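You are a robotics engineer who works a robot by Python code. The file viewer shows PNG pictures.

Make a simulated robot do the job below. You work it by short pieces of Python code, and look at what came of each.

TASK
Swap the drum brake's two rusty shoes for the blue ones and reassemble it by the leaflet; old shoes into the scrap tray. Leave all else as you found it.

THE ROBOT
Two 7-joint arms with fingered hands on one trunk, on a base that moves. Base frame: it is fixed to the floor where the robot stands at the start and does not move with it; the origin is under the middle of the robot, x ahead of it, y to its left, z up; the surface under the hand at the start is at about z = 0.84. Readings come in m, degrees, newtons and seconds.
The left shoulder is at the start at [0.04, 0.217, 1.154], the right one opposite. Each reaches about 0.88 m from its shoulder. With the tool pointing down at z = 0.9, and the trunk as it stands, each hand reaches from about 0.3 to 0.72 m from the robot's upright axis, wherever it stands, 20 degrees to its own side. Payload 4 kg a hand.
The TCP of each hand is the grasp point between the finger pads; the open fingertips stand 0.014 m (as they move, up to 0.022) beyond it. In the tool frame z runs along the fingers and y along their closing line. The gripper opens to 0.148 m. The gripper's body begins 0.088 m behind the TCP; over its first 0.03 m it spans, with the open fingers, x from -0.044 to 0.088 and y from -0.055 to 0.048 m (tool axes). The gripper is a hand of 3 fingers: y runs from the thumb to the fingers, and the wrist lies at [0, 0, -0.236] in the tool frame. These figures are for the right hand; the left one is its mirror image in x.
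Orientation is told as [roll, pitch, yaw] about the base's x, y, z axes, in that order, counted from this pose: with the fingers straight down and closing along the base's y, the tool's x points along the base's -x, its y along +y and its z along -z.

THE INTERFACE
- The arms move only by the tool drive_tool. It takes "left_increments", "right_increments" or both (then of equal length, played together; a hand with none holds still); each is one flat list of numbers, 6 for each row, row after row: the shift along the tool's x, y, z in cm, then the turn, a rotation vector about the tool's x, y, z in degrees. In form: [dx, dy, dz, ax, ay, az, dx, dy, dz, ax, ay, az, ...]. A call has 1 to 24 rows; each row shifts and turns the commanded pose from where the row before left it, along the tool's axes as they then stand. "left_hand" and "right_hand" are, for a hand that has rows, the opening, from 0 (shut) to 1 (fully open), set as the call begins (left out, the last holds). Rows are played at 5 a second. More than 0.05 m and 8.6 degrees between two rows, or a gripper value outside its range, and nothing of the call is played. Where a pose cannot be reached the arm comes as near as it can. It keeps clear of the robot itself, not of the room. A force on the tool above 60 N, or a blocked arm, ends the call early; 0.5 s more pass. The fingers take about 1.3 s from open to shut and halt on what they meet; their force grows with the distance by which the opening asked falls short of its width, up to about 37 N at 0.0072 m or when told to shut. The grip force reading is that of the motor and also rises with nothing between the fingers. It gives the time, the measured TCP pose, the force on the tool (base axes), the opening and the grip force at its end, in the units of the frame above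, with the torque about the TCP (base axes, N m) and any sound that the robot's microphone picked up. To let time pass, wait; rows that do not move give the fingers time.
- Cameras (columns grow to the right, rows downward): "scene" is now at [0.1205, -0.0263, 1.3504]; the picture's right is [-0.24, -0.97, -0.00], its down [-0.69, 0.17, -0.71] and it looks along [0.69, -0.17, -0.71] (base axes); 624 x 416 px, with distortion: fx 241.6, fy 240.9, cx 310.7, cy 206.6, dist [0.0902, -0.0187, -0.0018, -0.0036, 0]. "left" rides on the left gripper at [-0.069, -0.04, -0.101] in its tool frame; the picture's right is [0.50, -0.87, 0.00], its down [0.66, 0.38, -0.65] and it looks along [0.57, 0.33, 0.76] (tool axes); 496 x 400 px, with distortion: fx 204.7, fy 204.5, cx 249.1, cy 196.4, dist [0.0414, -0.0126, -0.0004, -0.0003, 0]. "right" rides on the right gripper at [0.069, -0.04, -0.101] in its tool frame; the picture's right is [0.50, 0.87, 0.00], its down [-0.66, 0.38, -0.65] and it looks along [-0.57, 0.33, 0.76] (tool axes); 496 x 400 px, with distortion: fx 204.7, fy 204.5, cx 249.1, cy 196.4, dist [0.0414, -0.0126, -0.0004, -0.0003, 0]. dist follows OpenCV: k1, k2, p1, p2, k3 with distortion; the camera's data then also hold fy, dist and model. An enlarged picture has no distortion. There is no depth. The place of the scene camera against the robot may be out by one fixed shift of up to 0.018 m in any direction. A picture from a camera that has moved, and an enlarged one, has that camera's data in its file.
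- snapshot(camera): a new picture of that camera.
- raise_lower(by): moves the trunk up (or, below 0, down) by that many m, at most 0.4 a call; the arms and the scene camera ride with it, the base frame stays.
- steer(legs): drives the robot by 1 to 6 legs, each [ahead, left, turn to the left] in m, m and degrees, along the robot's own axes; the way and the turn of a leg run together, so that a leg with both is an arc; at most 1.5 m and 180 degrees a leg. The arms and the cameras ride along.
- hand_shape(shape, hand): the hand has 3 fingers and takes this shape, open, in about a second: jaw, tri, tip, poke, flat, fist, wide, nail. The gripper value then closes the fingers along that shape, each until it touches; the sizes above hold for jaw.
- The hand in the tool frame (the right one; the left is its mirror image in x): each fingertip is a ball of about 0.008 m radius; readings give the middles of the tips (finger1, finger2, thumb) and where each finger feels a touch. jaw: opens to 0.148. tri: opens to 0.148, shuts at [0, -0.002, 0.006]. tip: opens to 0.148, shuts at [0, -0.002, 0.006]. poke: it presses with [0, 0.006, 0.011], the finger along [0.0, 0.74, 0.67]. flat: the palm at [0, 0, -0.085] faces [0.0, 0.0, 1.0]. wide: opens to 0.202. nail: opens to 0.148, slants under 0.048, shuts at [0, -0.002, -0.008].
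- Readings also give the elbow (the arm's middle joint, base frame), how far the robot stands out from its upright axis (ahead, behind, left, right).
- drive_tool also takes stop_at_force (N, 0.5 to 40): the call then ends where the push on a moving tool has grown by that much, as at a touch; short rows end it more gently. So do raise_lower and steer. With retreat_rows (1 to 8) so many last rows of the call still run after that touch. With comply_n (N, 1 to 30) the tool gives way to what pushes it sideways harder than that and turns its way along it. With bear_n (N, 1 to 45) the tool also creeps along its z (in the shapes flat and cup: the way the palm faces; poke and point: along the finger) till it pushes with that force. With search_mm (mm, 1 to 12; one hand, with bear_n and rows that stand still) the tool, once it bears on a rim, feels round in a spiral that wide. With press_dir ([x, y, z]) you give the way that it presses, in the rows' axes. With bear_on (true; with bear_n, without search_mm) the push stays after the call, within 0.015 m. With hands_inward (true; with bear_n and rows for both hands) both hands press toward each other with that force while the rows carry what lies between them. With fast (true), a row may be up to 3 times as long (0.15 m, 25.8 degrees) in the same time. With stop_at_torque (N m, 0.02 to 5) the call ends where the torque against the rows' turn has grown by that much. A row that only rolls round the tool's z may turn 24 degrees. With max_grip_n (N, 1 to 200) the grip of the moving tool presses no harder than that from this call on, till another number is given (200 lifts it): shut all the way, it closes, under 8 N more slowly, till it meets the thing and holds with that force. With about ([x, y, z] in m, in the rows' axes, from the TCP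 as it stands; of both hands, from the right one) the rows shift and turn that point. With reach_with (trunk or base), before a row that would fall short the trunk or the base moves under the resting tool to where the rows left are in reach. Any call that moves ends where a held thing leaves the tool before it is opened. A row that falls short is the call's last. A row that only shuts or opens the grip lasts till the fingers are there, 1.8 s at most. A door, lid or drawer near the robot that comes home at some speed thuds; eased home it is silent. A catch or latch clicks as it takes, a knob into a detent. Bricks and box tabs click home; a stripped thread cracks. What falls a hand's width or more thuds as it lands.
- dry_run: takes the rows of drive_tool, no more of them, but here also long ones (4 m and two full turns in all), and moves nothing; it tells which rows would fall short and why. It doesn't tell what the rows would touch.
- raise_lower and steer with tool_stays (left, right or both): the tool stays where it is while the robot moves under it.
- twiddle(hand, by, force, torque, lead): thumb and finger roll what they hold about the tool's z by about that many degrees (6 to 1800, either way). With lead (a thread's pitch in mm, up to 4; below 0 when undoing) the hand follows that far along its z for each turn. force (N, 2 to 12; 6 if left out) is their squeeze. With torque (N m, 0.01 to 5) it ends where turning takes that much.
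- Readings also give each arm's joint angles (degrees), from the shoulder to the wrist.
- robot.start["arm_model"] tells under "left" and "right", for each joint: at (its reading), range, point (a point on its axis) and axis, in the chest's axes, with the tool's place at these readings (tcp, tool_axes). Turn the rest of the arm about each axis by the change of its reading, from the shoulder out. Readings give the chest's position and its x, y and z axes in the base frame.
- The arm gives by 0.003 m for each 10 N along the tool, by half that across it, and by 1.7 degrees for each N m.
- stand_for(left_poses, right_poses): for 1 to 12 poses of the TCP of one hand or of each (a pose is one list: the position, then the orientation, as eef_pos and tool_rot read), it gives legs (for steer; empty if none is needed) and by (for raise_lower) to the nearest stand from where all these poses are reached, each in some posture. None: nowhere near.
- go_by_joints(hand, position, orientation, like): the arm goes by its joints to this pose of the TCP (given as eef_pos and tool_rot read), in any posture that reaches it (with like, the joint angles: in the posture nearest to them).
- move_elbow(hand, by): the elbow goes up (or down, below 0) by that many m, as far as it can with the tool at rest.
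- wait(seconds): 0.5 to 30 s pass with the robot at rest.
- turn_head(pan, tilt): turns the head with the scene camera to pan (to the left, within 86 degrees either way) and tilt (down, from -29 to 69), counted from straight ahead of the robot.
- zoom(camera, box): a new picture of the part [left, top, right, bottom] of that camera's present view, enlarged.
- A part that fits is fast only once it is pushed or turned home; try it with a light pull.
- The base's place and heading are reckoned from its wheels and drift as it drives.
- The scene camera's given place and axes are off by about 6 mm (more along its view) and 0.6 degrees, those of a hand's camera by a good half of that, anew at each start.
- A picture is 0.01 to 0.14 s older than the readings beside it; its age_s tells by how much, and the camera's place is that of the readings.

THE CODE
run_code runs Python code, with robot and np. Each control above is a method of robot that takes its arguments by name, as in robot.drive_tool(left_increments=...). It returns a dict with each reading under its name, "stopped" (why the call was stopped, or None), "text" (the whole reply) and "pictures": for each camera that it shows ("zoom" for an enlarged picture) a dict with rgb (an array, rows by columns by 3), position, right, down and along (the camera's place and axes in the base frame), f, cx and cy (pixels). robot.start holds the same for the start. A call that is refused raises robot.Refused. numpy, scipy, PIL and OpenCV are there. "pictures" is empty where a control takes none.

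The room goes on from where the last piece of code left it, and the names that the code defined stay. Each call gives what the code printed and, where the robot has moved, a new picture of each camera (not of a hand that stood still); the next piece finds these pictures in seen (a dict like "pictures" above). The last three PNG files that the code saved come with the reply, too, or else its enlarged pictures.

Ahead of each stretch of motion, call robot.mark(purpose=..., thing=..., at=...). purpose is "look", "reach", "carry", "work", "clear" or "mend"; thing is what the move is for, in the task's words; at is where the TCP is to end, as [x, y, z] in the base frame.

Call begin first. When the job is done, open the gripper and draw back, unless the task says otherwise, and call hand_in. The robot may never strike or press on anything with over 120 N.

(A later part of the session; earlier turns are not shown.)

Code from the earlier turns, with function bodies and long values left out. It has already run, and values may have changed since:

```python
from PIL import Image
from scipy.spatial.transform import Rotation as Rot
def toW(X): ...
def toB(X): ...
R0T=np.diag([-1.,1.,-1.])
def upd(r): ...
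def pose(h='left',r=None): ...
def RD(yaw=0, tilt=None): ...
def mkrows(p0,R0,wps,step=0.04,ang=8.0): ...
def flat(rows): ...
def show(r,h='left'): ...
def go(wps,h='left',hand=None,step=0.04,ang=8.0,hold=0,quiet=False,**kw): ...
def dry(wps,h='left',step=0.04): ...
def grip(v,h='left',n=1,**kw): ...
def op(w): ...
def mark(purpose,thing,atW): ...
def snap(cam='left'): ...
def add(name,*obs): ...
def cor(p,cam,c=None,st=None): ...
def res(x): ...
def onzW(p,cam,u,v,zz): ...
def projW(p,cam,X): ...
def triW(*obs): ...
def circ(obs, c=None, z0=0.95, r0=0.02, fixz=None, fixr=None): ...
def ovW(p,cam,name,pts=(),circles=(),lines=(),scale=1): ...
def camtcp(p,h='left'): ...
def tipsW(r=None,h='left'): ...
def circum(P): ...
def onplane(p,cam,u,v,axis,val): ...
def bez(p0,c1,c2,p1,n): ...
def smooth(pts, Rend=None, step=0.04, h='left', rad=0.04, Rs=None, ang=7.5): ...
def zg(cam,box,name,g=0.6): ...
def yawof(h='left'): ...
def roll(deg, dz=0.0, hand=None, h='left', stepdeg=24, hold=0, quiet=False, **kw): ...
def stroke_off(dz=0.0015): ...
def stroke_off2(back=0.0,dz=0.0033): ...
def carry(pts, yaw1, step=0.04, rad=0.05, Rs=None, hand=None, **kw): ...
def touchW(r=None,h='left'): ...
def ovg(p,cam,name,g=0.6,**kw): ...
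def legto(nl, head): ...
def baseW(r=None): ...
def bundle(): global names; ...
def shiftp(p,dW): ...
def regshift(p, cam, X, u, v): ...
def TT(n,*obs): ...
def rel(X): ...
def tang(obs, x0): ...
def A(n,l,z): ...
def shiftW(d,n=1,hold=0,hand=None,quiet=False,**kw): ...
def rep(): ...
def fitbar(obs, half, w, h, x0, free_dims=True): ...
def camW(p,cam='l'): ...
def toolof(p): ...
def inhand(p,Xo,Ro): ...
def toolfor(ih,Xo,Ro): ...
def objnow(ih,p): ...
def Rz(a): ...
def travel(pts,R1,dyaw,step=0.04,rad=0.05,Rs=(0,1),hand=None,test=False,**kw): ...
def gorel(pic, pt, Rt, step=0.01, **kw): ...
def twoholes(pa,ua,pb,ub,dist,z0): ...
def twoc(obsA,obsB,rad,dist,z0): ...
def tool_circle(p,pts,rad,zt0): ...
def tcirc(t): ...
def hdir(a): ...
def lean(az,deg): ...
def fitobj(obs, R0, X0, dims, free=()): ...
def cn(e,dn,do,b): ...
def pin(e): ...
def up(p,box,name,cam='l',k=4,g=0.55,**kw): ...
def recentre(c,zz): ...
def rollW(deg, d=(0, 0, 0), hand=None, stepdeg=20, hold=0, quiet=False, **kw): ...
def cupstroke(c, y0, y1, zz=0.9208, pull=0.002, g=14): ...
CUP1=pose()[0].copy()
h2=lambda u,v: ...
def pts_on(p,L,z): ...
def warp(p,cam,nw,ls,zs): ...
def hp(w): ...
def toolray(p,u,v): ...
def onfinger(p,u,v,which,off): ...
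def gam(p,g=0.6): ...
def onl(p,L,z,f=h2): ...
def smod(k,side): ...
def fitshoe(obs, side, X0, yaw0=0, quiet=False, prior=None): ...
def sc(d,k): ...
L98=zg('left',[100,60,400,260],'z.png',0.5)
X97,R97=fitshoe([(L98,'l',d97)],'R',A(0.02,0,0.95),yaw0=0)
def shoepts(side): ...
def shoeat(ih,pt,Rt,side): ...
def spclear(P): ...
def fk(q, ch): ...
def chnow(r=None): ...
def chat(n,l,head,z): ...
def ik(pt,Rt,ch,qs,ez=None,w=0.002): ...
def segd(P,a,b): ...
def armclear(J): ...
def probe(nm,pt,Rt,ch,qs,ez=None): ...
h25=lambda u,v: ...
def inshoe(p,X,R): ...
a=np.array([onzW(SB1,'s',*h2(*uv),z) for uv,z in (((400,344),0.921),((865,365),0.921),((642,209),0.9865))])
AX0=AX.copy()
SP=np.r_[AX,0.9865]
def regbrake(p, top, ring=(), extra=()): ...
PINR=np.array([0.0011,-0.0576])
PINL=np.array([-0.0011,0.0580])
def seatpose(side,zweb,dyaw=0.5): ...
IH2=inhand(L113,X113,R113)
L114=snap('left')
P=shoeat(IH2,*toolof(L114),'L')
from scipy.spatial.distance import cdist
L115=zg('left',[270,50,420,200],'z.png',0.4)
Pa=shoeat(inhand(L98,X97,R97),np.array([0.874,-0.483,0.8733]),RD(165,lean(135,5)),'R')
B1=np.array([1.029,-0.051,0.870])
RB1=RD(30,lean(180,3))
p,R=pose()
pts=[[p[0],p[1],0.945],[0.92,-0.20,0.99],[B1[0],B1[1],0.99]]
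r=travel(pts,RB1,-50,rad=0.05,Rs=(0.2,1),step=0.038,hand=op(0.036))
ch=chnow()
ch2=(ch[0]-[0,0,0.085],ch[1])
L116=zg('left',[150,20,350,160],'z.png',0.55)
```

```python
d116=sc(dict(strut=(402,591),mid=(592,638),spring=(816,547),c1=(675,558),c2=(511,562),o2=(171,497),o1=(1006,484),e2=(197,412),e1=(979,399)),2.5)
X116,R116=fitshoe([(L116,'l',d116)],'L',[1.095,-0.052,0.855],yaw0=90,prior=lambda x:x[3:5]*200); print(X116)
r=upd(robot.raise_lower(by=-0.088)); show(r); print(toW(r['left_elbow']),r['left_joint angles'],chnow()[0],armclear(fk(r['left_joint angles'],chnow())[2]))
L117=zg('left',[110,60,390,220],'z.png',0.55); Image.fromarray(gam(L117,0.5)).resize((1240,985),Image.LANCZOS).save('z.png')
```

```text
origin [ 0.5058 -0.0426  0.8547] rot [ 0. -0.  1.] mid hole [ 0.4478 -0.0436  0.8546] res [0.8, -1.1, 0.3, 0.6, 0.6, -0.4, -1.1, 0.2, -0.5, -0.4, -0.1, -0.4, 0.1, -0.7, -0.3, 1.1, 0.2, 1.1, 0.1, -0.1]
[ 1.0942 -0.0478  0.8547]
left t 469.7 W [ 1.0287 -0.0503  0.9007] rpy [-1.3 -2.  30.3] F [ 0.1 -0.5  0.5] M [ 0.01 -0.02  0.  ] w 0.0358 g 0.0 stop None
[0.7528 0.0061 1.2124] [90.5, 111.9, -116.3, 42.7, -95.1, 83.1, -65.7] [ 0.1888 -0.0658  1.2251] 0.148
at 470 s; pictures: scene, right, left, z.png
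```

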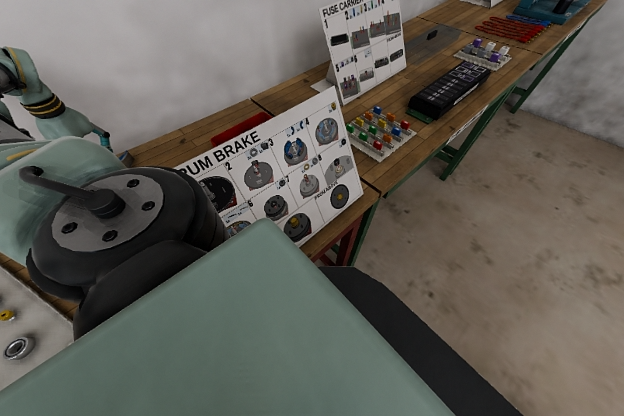

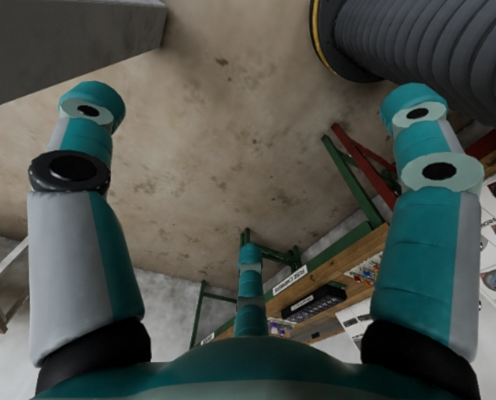

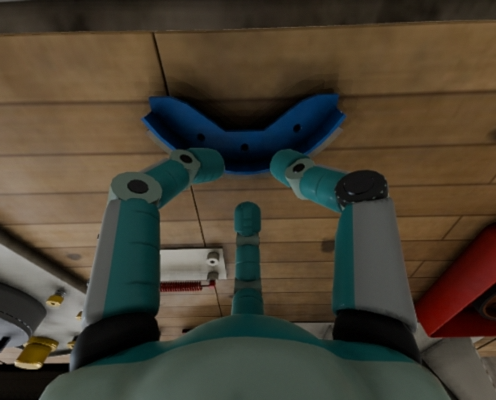

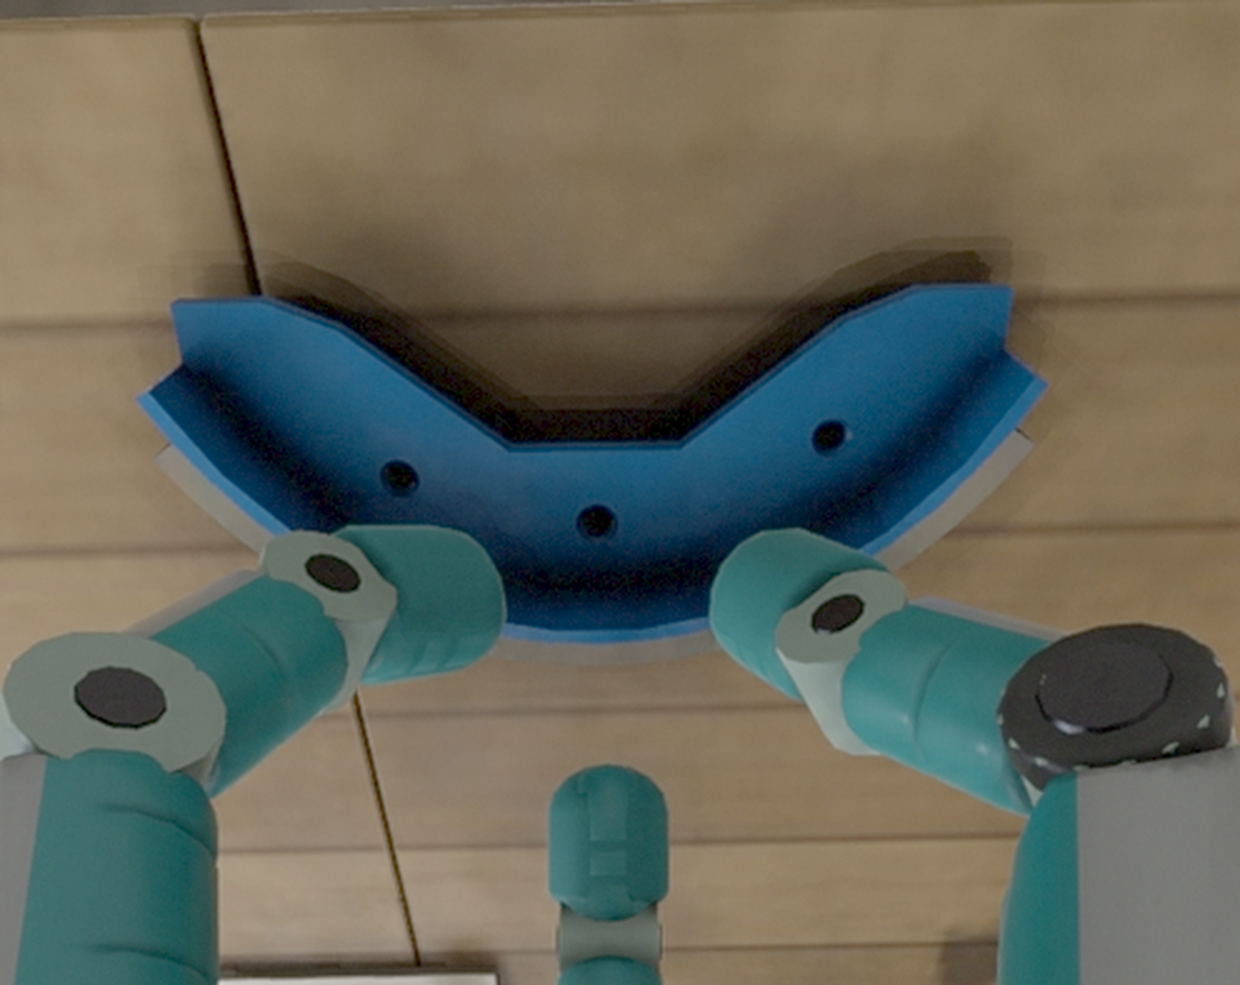

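```python
d117=sc(dict(strut=(400,478),mid=(597,523),spring=(831,438),c1=(682,448),c2=(511,450),o2=(137,399),o1=(1047,385),e2=(173,303),e1=(1011,289),j1=(1004,349),j2=(183,364)),2.5)
X117,R117=fitshoe([(L117,'l',d117)],'L',[1.095,-0.052,0.855],yaw0=90,prior=lambda x:x[3:5]*200); print(X117); inshoe(L117,X117,R117)
G=X117+R117@np.array([0,0.0680,0]); yw=30+np.degrees(np.arctan2(R117[1,0],R117[0,0]))-90
r=gorel(L117,np.array([G[0],G[1],X117[2]+0.031]),RD(yw),step=0.008)
r=shiftW([0,0,-0.0142],n=4,stop_at_force=3); rep()
if r['stopped']: shiftW([0,0,0.0012],quiet=True)
r=shiftW([-0.001,0,0],n=1,hand=0.0,max_grip_n=4,hold=7); rep()
```

```text
origin [ 0.506  -0.0429  0.8536] rot [-0.  0.  1.] mid hole [ 0.448  -0.0439  0.8536] res [0.7, -0.7, 0.2, 0.5, 0.3, -1.1, -0.8, -0.2, -0.1, 0.1, -0.0, -0.3, 0.2, -0.6, -0.8, 1.2, 0.5, 1.2, -0.5, 0.2, 0.3, -0.5, -0.0, 0.0]
[ 1.0944 -0.048   0.8536]
tool in shoe [-0.0015  0.0664  0.0459] tool z in shoe [-0.004 -0.044 -0.999] tips [[0.0205, 0.0524, 0.0405], [-0.001, 0.0936, 0.039], [-0.0244, 0.0532, 0.0402]] r [0.0562 0.0936 0.0585]
left t 470.5 W [ 1.0279 -0.0501  0.8835] rpy [-0.1 -0.4 30.7] F [ 0.3  0.4 -0.1] M [-0.   -0.02 -0.02] w 0.0358 g 0.1 stop None
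    {"left joints allow a turn about the tool's z of": [100.0, -240.0]}
left t 471.8 W [ 1.0266 -0.0505  0.872 ] rpy [-0.1 -0.4 30.8] F [ 0.5 -0.6 -0.5] M [-0.01  0.01  0.01] w 0.0358 g 0.0 stop None
    {"left joints allow a turn about the tool's z of": [100.0, -240.0]}
tips [[0.4514, -0.023, 0.8662], [0.4107, -0.0455, 0.8661], [0.4517, -0.0679, 0.8657]] touch []
left t 473.9 W [ 1.0255 -0.0499  0.8709] rpy [-0.1 -0.4 30.8] F [ 0.4 -0.1  1. ] M [ 0.01  0.   -0.01] w 0.0016 g 3.4 stop None
    {'left_mean force': [0.14, -0.36, 0.28], 'left_touch': [None, [0.0087, 0.0064, 0.0058], None], 'right_mean force': [0.12, -0.06, 0.25], "left joints allow a turn about the tool's z of": [100.0, -240.0]}
tips [[0.4411, -0.038, 0.865], [0.4191, -0.0453, 0.8644], [0.4407, -0.0497, 0.8648]] touch [[0.4264, -0.0437, 0.865]]
at 474 s; pictures: scene, left
```

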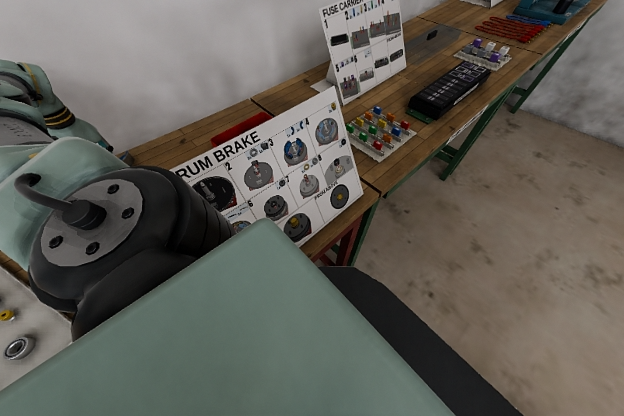

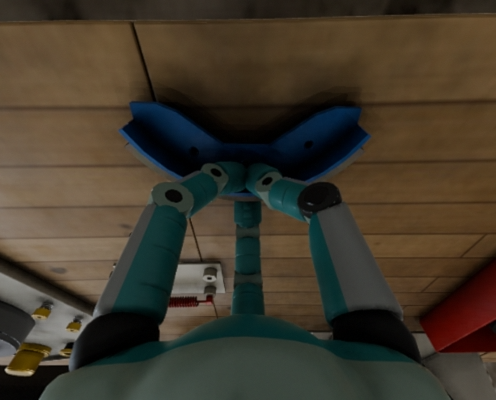

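```python
r=shiftW([0,0,-0.0012],n=1,hold=3,hand=0.0,max_grip_n=30); rep()
if r['left_gripper_force']>15:
    mark('carry','left blue shoe',A(0,0.069,0.92))
    r=go([(pose()[0]+[-0.001,0,0.008],None,0.004),(pose()[0]+[-0.008,0,0.028],None,0.012)],hold=1); rep()
L118=zg('left',[100,40,400,240],'z.png',0.55); Image.fromarray(gam(L118,0.5)).resize((1240,985),Image.LANCZOS).save('z.png')
```

```text
left t 474.7 W [ 1.0264 -0.0484  0.87  ] rpy [-0.2 -0.5 30.8] F [-0.7  0.3  1.4] M [0.02 0.02 0.05] w 0.0011 g 20.8 stop None
    {'left_mean force': [-0.97, -0.58, 1.25], 'left_touch': [None, [0.0088, 0.0058, 0.0058], None], 'right_mean force': [-0.44, 0.01, -0.25], "left joints allow a turn about the tool's z of": [100.0, -240.0]}
tips [[0.4409, -0.038, 0.8655], [0.4228, -0.0429, 0.8641], [0.4407, -0.0475, 0.865]] touch [[0.4275, -0.0428, 0.8641]]
left t 476.2 W [ 1.0184 -0.0493  0.8982] rpy [-0.1 -0.5 30.7] F [-0.8  0.1 -2.1] M [-0.01  0.02  0.  ] w 0.0011 g 29.5 stop None
    {'left_touch': [None, [0.0073, 0.0071, 0.0051], None], "left joints allow a turn about the tool's z of": [100.0, -240.0]}
tips [[0.4322, -0.0421, 0.8941], [0.4163, -0.0422, 0.8925], [0.4326, -0.0484, 0.8932]] touch [[0.4201, -0.0418, 0.893]]
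at 476 s; pictures: scene, left, z.png
```

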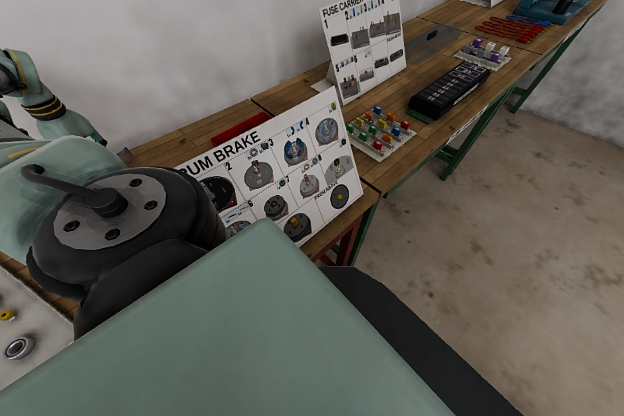

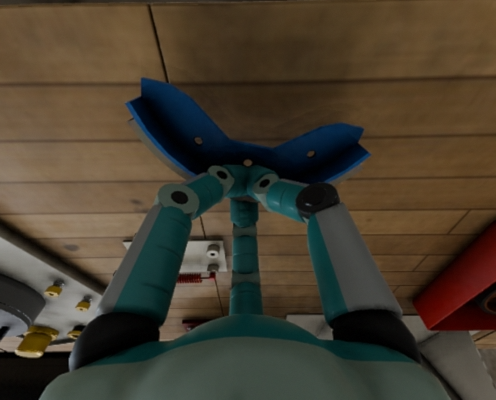

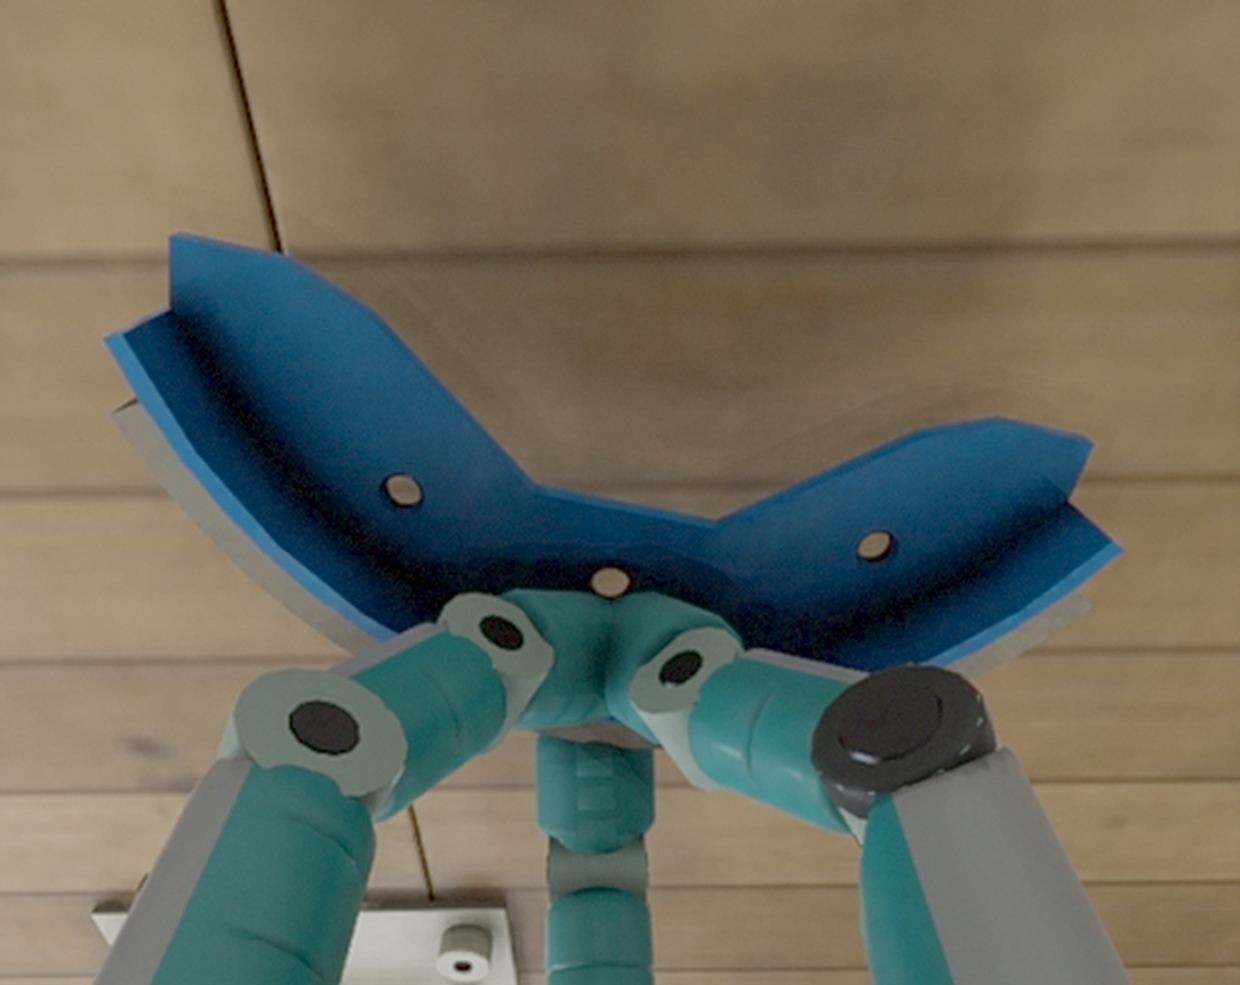

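```python
d118=sc(dict(strut=(404,492),mid=(610,584),spring=(875,547),c1=(718,526),c2=(533,491),o2=(104,340),o1=(1125,550),e2=(170,238),e1=(1093,444),j1=(1069,502),j2=(171,311)),2.5)
X118,R118=fitshoe([(L118,'l',d118)],'L',[1.085,-0.06,0.883],yaw0=78); inshoe(L118,X118,R118)
IH=inhand(L118,X118,R118)
pt,Rseat=toolfor(IH,*seatpose('L',0.905)); ys=np.degrees(Rot.from_matrix(Rseat@R0T).as_euler('xyz')); print(rel(pt),ys.round(1))
r=upd(robot.raise_lower(by=0.09)); show(r)
Rc=Rz(-8)@Rseat; dy=ys[2]-8-yawof()
pts=[[0.95,-0.03,1.0],[0.83,-0.01,1.0]]
print(travel(pts,Rc,dy,rad=0.05,test=True))
r=travel(pts,Rc,dy,rad=0.05,step=0.035); rep(); print(toW(r['left_elbow']),r['left_joint angles'])
if not r['stopped'] and r['left_gripper_force']>20:
    leg=legto([0.142,-0.055],-90); print(leg)
    r=upd(robot.steer(legs=[leg])); show(r); print(baseW())
    leg=legto([0.136,0.003],-44.4); print(leg)
    r=upd(robot.steer(legs=[leg],tool_stays='left')); show(r); print(baseW(),toW(r['left_elbow']),r['left_joint angles'],chnow()[0])
S119=zg('scene',[275,195,365,270],'z1.png',0.55)
ovg(S119,'s','z1.png',0.55,pts=[SP,A(*PINR,0.921),A(*PINL,0.921)],scale=2)
```

```text
origin [ 0.498  -0.0557  0.8788] rot [-0.2  3.   1. ] mid hole [ 0.4411 -0.0446  0.8818] res [-0.1, -0.1, -0.4, 1.2, 0.8, 0.2, -0.2, 0.2, 0.3, -0.4, 0.4, -0.0, -1.1, -0.0, -0.3, 0.6, 0.7, 0.3, 0.0, -1.0, -0.0, -0.9]
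tool in shoe [-0.0021  0.0686  0.0154] tool z in shoe [ 0.017 -0.059 -0.998] tips [[0.0005, 0.0666, 0.0115], [-0.0027, 0.0821, 0.009], [-0.0056, 0.065, 0.0105]] r [0.0666 0.0822 0.0652]
[-0.0033  0.0686  0.9204] [ -1.5  -3.2 -47.5]
left t 477.9 W [ 1.018  -0.0489  0.9886] rpy [ 0.1 -0.2 30.7] F [ 0.   0.  -2.5] M [ 0.02 -0.    0.  ] w 0.0011 g 30.0 stop None
    {'left_touch': [None, [0.0067, 0.007, 0.0052], None]}
every row is in reach
left fingertips at the last pose, as now bent (base frame): [[0.762, -0.336, 0.996], [0.767, -0.32, 0.994], [0.757, -0.334, 0.995]]
left t 481.0 W [ 0.8309 -0.0105  0.9989] rpy [ -1.4  -3.2 -55.5] F [-0.2 -1.  -2.4] M [ 0.01 -0.02 -0.02] w 0.0011 g 30.0 stop None
    {'left_touch': [None, [0.0071, 0.0073, 0.0053], None], "left joints allow a turn about the tool's z of": [50.0, -290.0]}
tips [[0.2448, -0.0077, 0.995], [0.2444, 0.0092, 0.9931], [0.2385, -0.0086, 0.994]] touch [[0.2445, 0.0042, 0.993]]
[0.6452 0.1655 1.3716] [76.2, 143.6, -109.7, 105.0, -101.7, 67.2, -116.9]
[-0.009157023673027962, -0.04730877519720661, 0.09999999999999432]
left t 482.7 W [0.7804 0.0023 1.0008] rpy [ -1.5  -3.4 -55.3] F [ 0.2 -0.5 -1.8] M [ 0.01 -0.04 -0.02] w 0.0011 g 29.5 stop None
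    {'left_touch': [None, [0.0068, 0.0067, 0.0046], None]}
[  0.1374  -0.051  -89.6   ]
[-0.051534132318573886, 0.0203601144143604, 45.2]
left t 489.6 W [ 0.7842 -0.0013  0.9997] rpy [ -1.7  -3.1 -55.4] F [-0.9 -0.7 -1.9] M [0.03 0.   0.03] w 0.001 g 30.3 stop None
    {'left_touch': [None, [0.0071, 0.0069, 0.0046], None]}
[  0.1352  -0.0028 -44.6   ] [0.6579 0.2625 1.2806] [74.1, 71.4, -84.0, 96.2, -123.1, 93.1, -103.5] [ 0.1399 -0.0061  1.3162]
at 490 s; pictures: scene, right, left, z1.png
```

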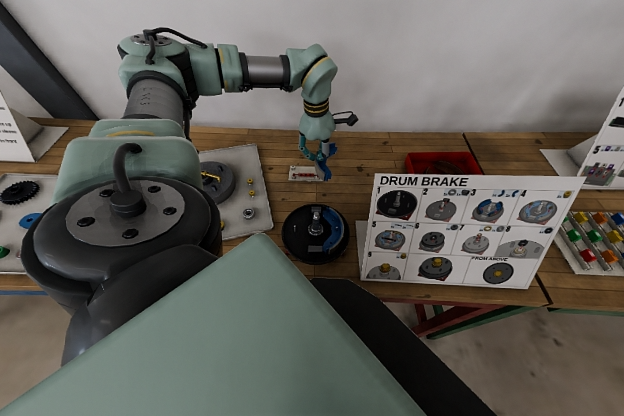

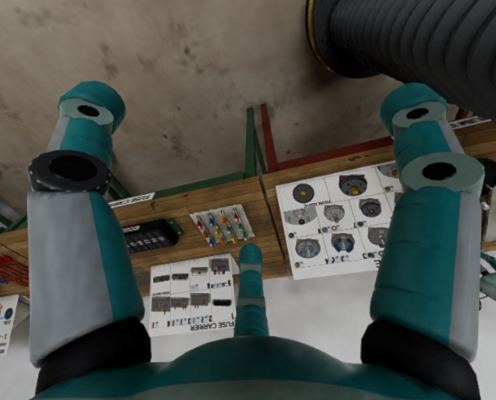

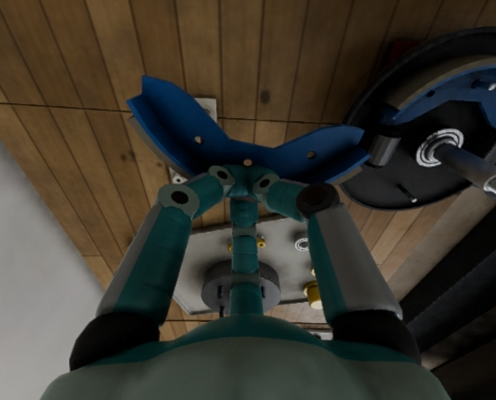

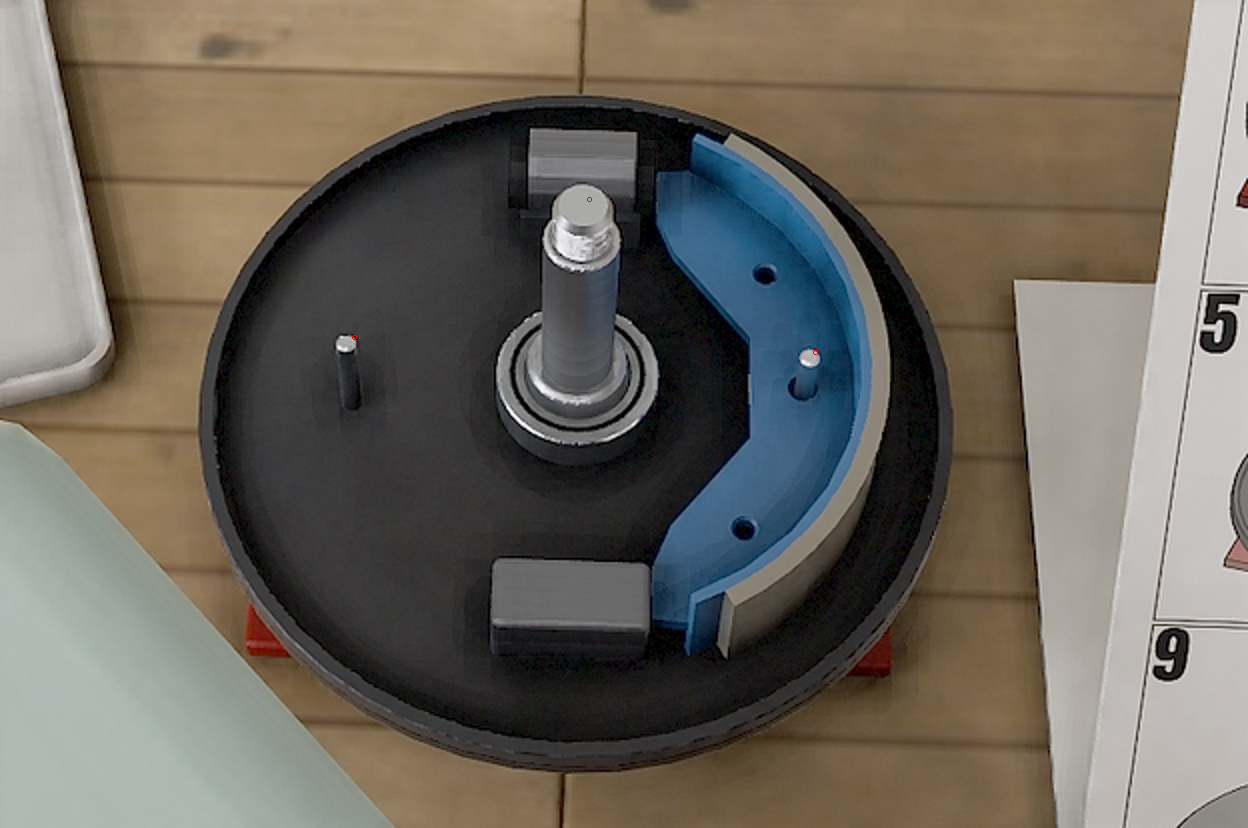

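```python
b=np.array([onzW(S119,'s',*h2(*uv),z) for uv,z in (((346,342),0.921),((810,358),0.921),((582,207),0.9865))])
print((b-a).round(4), np.degrees(np.arctan2(*(b[0]-b[1])[[0,1]]*[-1,1])))
AX=AX0+(b-a).mean(0)[:2]; SP=np.r_[AX,0.9865]; print(AX)
pt,Rt=toolfor(IH,*seatpose('L',0.905)); W1=[]
path=[([0.185,-0.050,0.079],-8),([0.162,-0.026,0.077],-8),([0.132,-0.008,0.073],-8),([0.097,0.002,0.066],-7),([0.064,0.004,0.058],-6),([0.037,0.003,0.051],-4),([0.018,0.002,0.046],-2),([0.005,0.0005,0.042],-0.6),([0,0,0.039],0)]
for dp,dy in path:
    P=shoeat(IH,pt+dp,Rz(dy)@Rt,'L'); print(dp,round(spclear(P),4),P[:,2].min().round(4)); W1.append((pt+dp,Rz(dy)@Rt,0.04))
print(dry(W1[-1:]))
r=go(W1,hold=1); rep()
L120=zg('left',[100,0,400,240],'z.png',0.55); Image.fromarray(gam(L120,0.5)).resize((1240,985),Image.LANCZOS).save('z.png')
```

```text
[[-0.0005  0.0022  0.    ]
 [-0.0003  0.002   0.    ]
 [-0.001   0.0022  0.    ]] 0.8728227009925926
[ 0.5882 -0.0041]
[0.185, -0.05, 0.079] 0.0977 0.967
[0.162, -0.026, 0.077] 0.0757 0.965
[0.132, -0.008, 0.073] 0.0538 0.961
[0.097, 0.002, 0.066] 0.0301 0.954
[0.064, 0.004, 0.058] 0.0221 0.946
[0.037, 0.003, 0.051] 0.0219 0.939
[0.018, 0.002, 0.046] 0.0277 0.934
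[0.005, 0.0005, 0.042] 0.0331 0.93
[0, 0, 0.039] 0.0347 0.927
every row is in reach
left fingertips at the last pose, as now bent (base frame): [[0.565, -0.171, 0.955], [0.569, -0.154, 0.953], [0.559, -0.169, 0.954]]
left t 492.0 W [0.5842 0.0634 0.9582] rpy [ -1.3  -3.1 -47.4] F [ 0.1 -0.4 -1.7] M [ 0.03 -0.01  0.02] w 0.001 g 29.6 stop None
    {'left_touch': [None, [0.0072, 0.0073, 0.0048], None], "left joints allow a turn about the tool's z of": [110.0, -230.0]}
tips [[-0.0014, 0.0655, 0.9543], [-0.0042, 0.0823, 0.9525], [-0.0075, 0.0638, 0.9533]] touch [[-0.0034, 0.0774, 0.9529]]
at 492 s; pictures: scene, left, z.png
```

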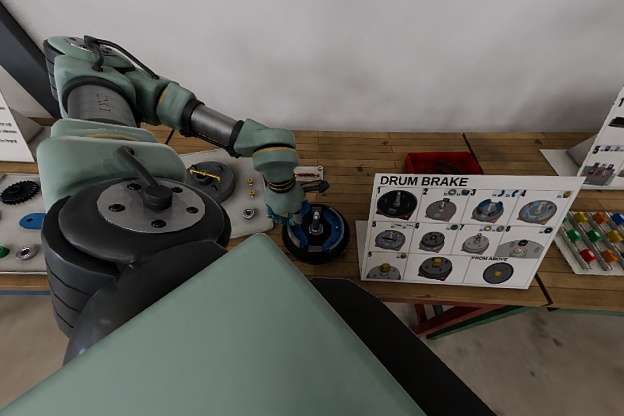

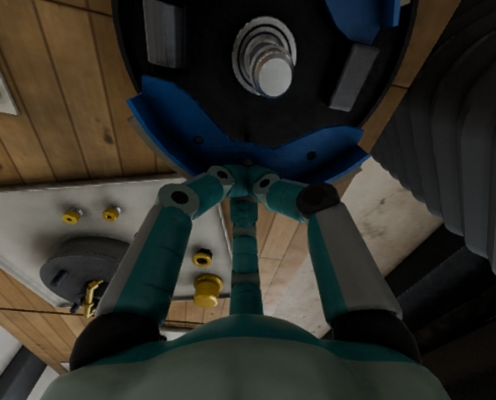

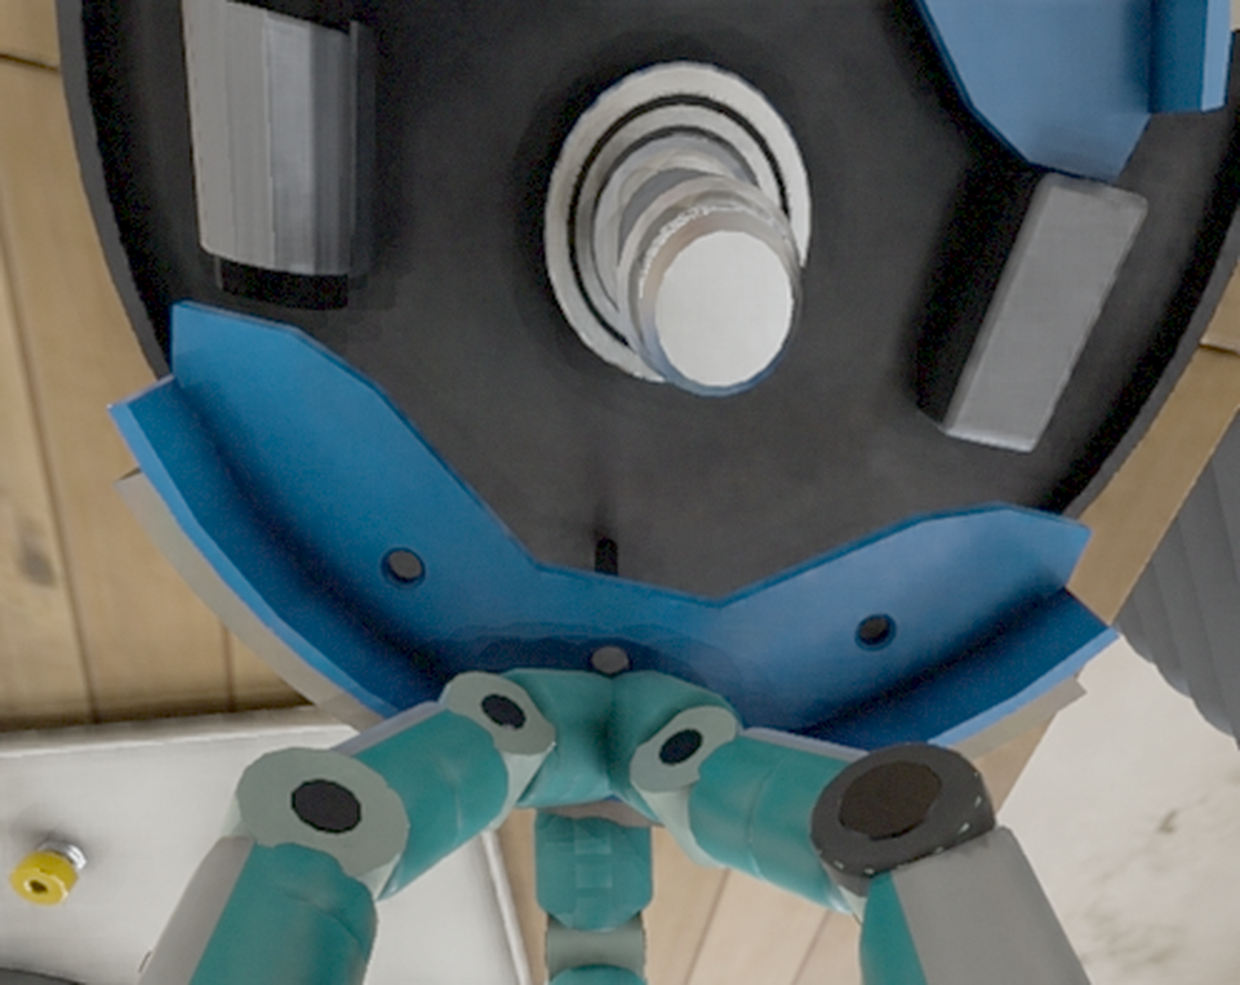

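```python
q120=regbrake(L120,h25(723,308),[h25(*uv) for uv in ((545,228),(683,61),(811,215),(590,110),(580,335),(645,380),(780,110))])
d120=sc(dict(strut=(404,567),mid=(610,661),spring=(875,632),c1=(720,607),c2=(534,567),o2=(108,407),o1=(1120,633),e2=(173,308),e1=(1090,533),j1=(1065,589),j2=(173,376)),2.5)
X120,R120=fitshoe([(q120,'l',d120)],'L',A(0,0,0.944)); inshoe(q120,X120,R120)
print('anchor',rel(onl(q120,[(947,432),(1032,450),(1046,176),(1147,200)],0.909,h25)).tolist(),'pin foot',rel(onl(q120,[(606,547)],0.890,h25)))
ih=inhand(q120,X120,R120)
Xs,Rs=seatpose('L',0.9285); pt,Rt=toolfor(ih,Xs,Rs); print('move',(pt-toolof(q120)[0]).round(4),np.degrees(Rot.from_matrix(Rt@toolof(q120)[1].T).as_rotvec()).round(1))
```

```text
reg [-0.8  1.1 -1.9] [0.3, 0.1, 0.1, 0.4, 0.5, -0.1, 0.3, 0.7, 0.7, -0.8]
origin [-0.0027 -0.0003  0.9407] rot [ 0.7 -0.7 -0.5] mid hole [-0.0022  0.0577  0.9414] res [0.3, -0.2, -0.5, 1.8, 0.2, -0.7, -0.7, -0.1, 0.7, 0.1, -0.2, -0.3, -0.7, 1.1, 0.2, -0.4, 0.5, -0.3, -0.0, -1.2, 0.1, 0.4]
tool in shoe [-0.0023  0.0689  0.015 ] tool z in shoe [ 0.009 -0.067 -0.998] tips [[0.0003, 0.067, 0.011], [-0.0026, 0.0837, 0.0091], [-0.0057, 0.0652, 0.0102]] r [0.067  0.0837 0.0654]
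anchor [[-0.0534, 0.0174, 0.909], [-0.0693, 0.0169, 0.909], [-0.0518, -0.0191, 0.909], [-0.0681, -0.0198, 0.909]] pin foot [[-0.001   0.0573  0.89  ]]
move [ 0.0011  0.0004 -0.013 ] [-0.7  0.6  1.1]
at 492 s; pictures: none, as the robot has not moved
```

```python
mark('work','left blue shoe',pt-[0,0,0.0235])
r=gorel(q120,pt,Rt,step=0.006,stop_at_force=3)
if not r['stopped']:
    r=shiftW([0,0,-0.009],n=6,stop_at_force=3.5); rep()
L121=zg('left',[225,135,271,180],'z.png',0.4)
L121b=zg('left',[100,0,400,240],'z2.png',0.5)
```

```text
left t 493.0 W [0.5849 0.0643 0.9456] rpy [ -2.4  -3.4 -46.4] F [ 0.2 -0.9 -2.7] M [ 0.05 -0.02 -0.04] w 0.001 g 29.6 stop None
    {'left_touch': [None, [0.0065, 0.0072, 0.006], None], "left joints allow a turn about the tool's z of": [110.0, -230.0]}
left t 494.7 W [0.5847 0.0658 0.9393] rpy [ -2.3  -3.3 -46.4] F [1.  0.9 0.5] M [ 0.03  0.   -0.02] w 0.001 g 29.6 stop None
    {'left_touch': [None, [0.0067, 0.0066, 0.005], None], "left joints allow a turn about the tool's z of": [120.0, -230.0]}
tips [[-0.0009, 0.0679, 0.9354], [-0.004, 0.0846, 0.9334], [-0.0069, 0.0661, 0.9345]] touch [[-0.0033, 0.0789, 0.9337]]
at 495 s; pictures: scene, left, z.png, z2.png
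```

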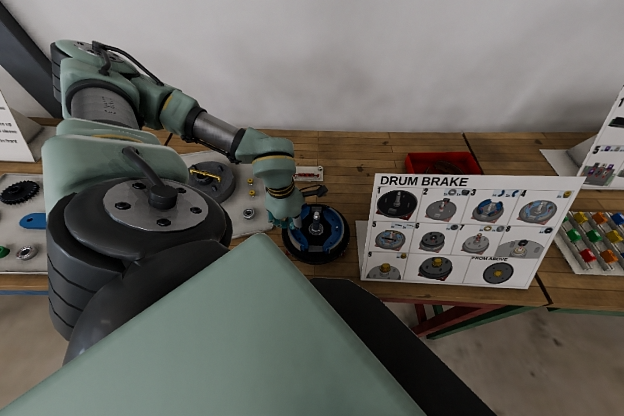

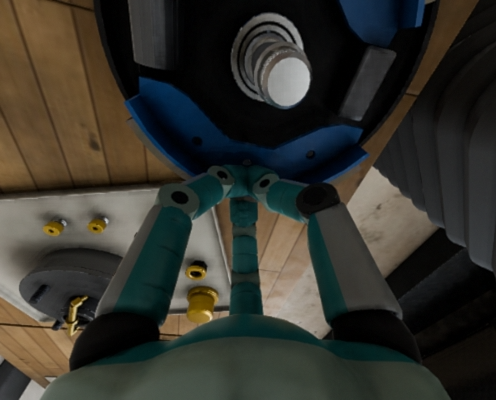

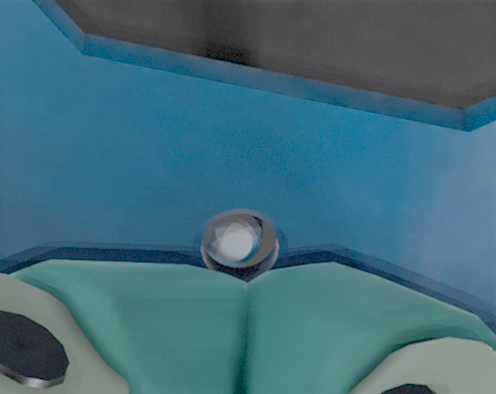

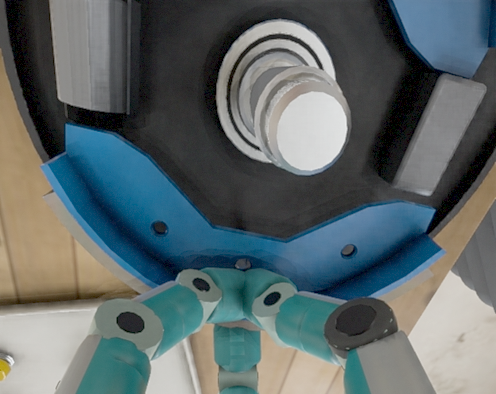

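```python
p,R=pose(); left=-toW(L121['right']); left[2]=0; left/=np.linalg.norm(left)
r=shiftW(left*0.0003+[0,0,-0.005],n=3,stop_at_force=8)
if not r['stopped']:
    r=shiftW([0,0,-0.0145],n=6,stop_at_force=8); rep()
L122=zg('left',[100,0,400,240],'z.png',0.5)
S122=zg('scene',[275,195,365,270],'s.png',0.55)
```

```text
left t 496.3 W [0.5856 0.0638 0.9325] rpy [ -2.4  -3.4 -46.4] F [-2.2  1.3 -1.6] M [0.03 0.03 0.01] w 0.001 g 30.6 stop None
    {'left_touch': [None, [0.0074, 0.0072, 0.0048], None], "left joints allow a turn about the tool's z of": [120.0, -230.0]}
left t 497.9 W [0.5856 0.0648 0.9192] rpy [ -2.3  -3.5 -46.5] F [-0.6  1.9  4.2] M [0.03 0.03 0.  ] w 0.0011 g 30.4 stop None
    {'left_touch': [None, [0.0072, 0.0072, 0.0047], None], "left joints allow a turn about the tool's z of": [120.0, -230.0]}
tips [[0.0001, 0.0669, 0.9153], [-0.003, 0.0835, 0.9132], [-0.006, 0.0651, 0.9144]] touch [[-0.0022, 0.0787, 0.9138]]
at 498 s; pictures: scene, left, z.png, s.png
```

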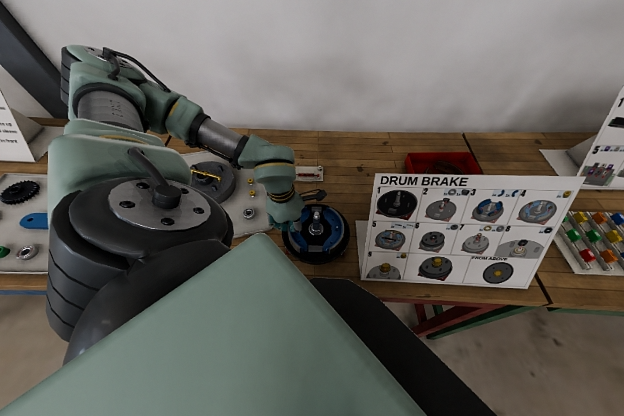

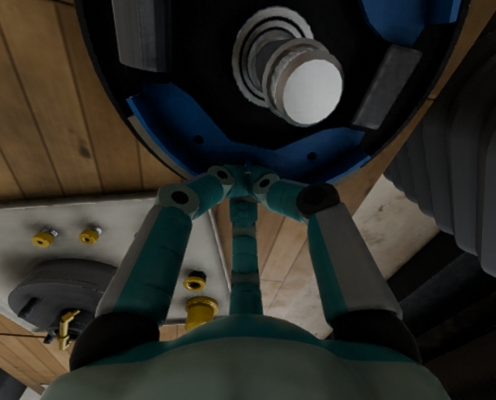

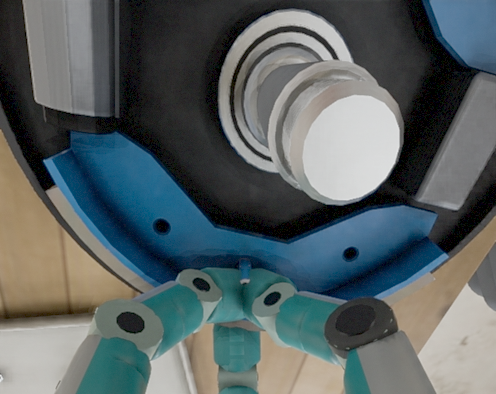

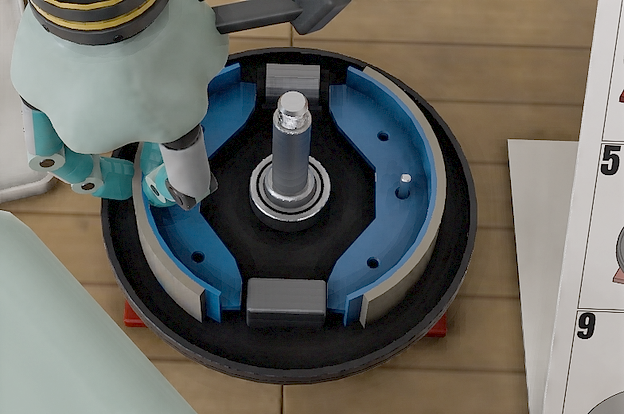

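```python
p,R=pose()
mark('clear','left blue shoe',p+[0.05,0.06,0.06])
r=rollW(10,[0.001,-0.002,0.004],hand=op(0.03),stepdeg=5,hold=1); rep()
r=shiftW([0,0,0.008],n=2,quiet=True)
p,R=pose()
r=travel([[p[0]+0.003,p[1]+0.005,0.965],[0.68,0.15,0.975]],RD(-45),11,rad=0.03)
S123=zg('scene',[275,195,365,270],'s.png',0.55); Image.fromarray(gam(S123,0.55)).resize((1248,828),Image.LANCZOS).save('s.png')
C1=CUP1+np.r_[AX-AX0,0]
mark('reach','left hold-down cup',C1)
upd(robot.hand_shape(shape='nail',hand='left'))
r=travel([[C1[0],C1[1],0.94],[C1[0],C1[1],0.892]],RD(-35),10,rad=0.04,hand=op(0.028),step=0.03,hold=2); rep()
L124=zg('left',[170,90,330,220],'z.png',0.55)
ovg(L124,'l','z.png',0.55,circles=[(C1[0],C1[1],0.8615,0.0088)],scale=2)
```

```text
left t 499.2 W [0.5882 0.0621 0.921 ] rpy [ -1.6  -3.6 -56.1] F [-1.1 -0.7 -0.1] M [0.01 0.02 0.01] w 0.0345 g 0.1 stop None
    {"left joints allow a turn about the tool's z of": [110.0, -240.0]}
tips [[0.0224, 0.055, 0.9161], [-0.0015, 0.0916, 0.9131], [-0.0201, 0.0521, 0.9159]] touch []
left t 501.7 W [0.6822 0.1492 0.9778] rpy [ -0.3   0.  -45.4] F [ 0.4 -0.1  0.5] M [0.01 0.   0.02] w 0.0311 g 0.1 stop None
    {"left joints allow a turn about the tool's z of": [80.0, -260.0]}
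left t 504.9 W [0.7455 0.2174 0.8898] rpy [  0.   -0.3 -34.7] F [-0.9  0.3  0.7] M [-0.01 -0.02 -0.02] w 0.0302 g 0.1 stop None
    {'left_mean force': [0.28, -0.14, -0.14], 'right_mean force': [0.02, -0.2, -0.14], "left joints allow a turn about the tool's z of": [80.0, -260.0]}
tips [[0.1795, 0.2195, 0.8972], [0.1473, 0.2432, 0.8972], [0.1431, 0.201, 0.8981]] touch []
at 505 s; pictures: scene, left, s.png, z.png
```

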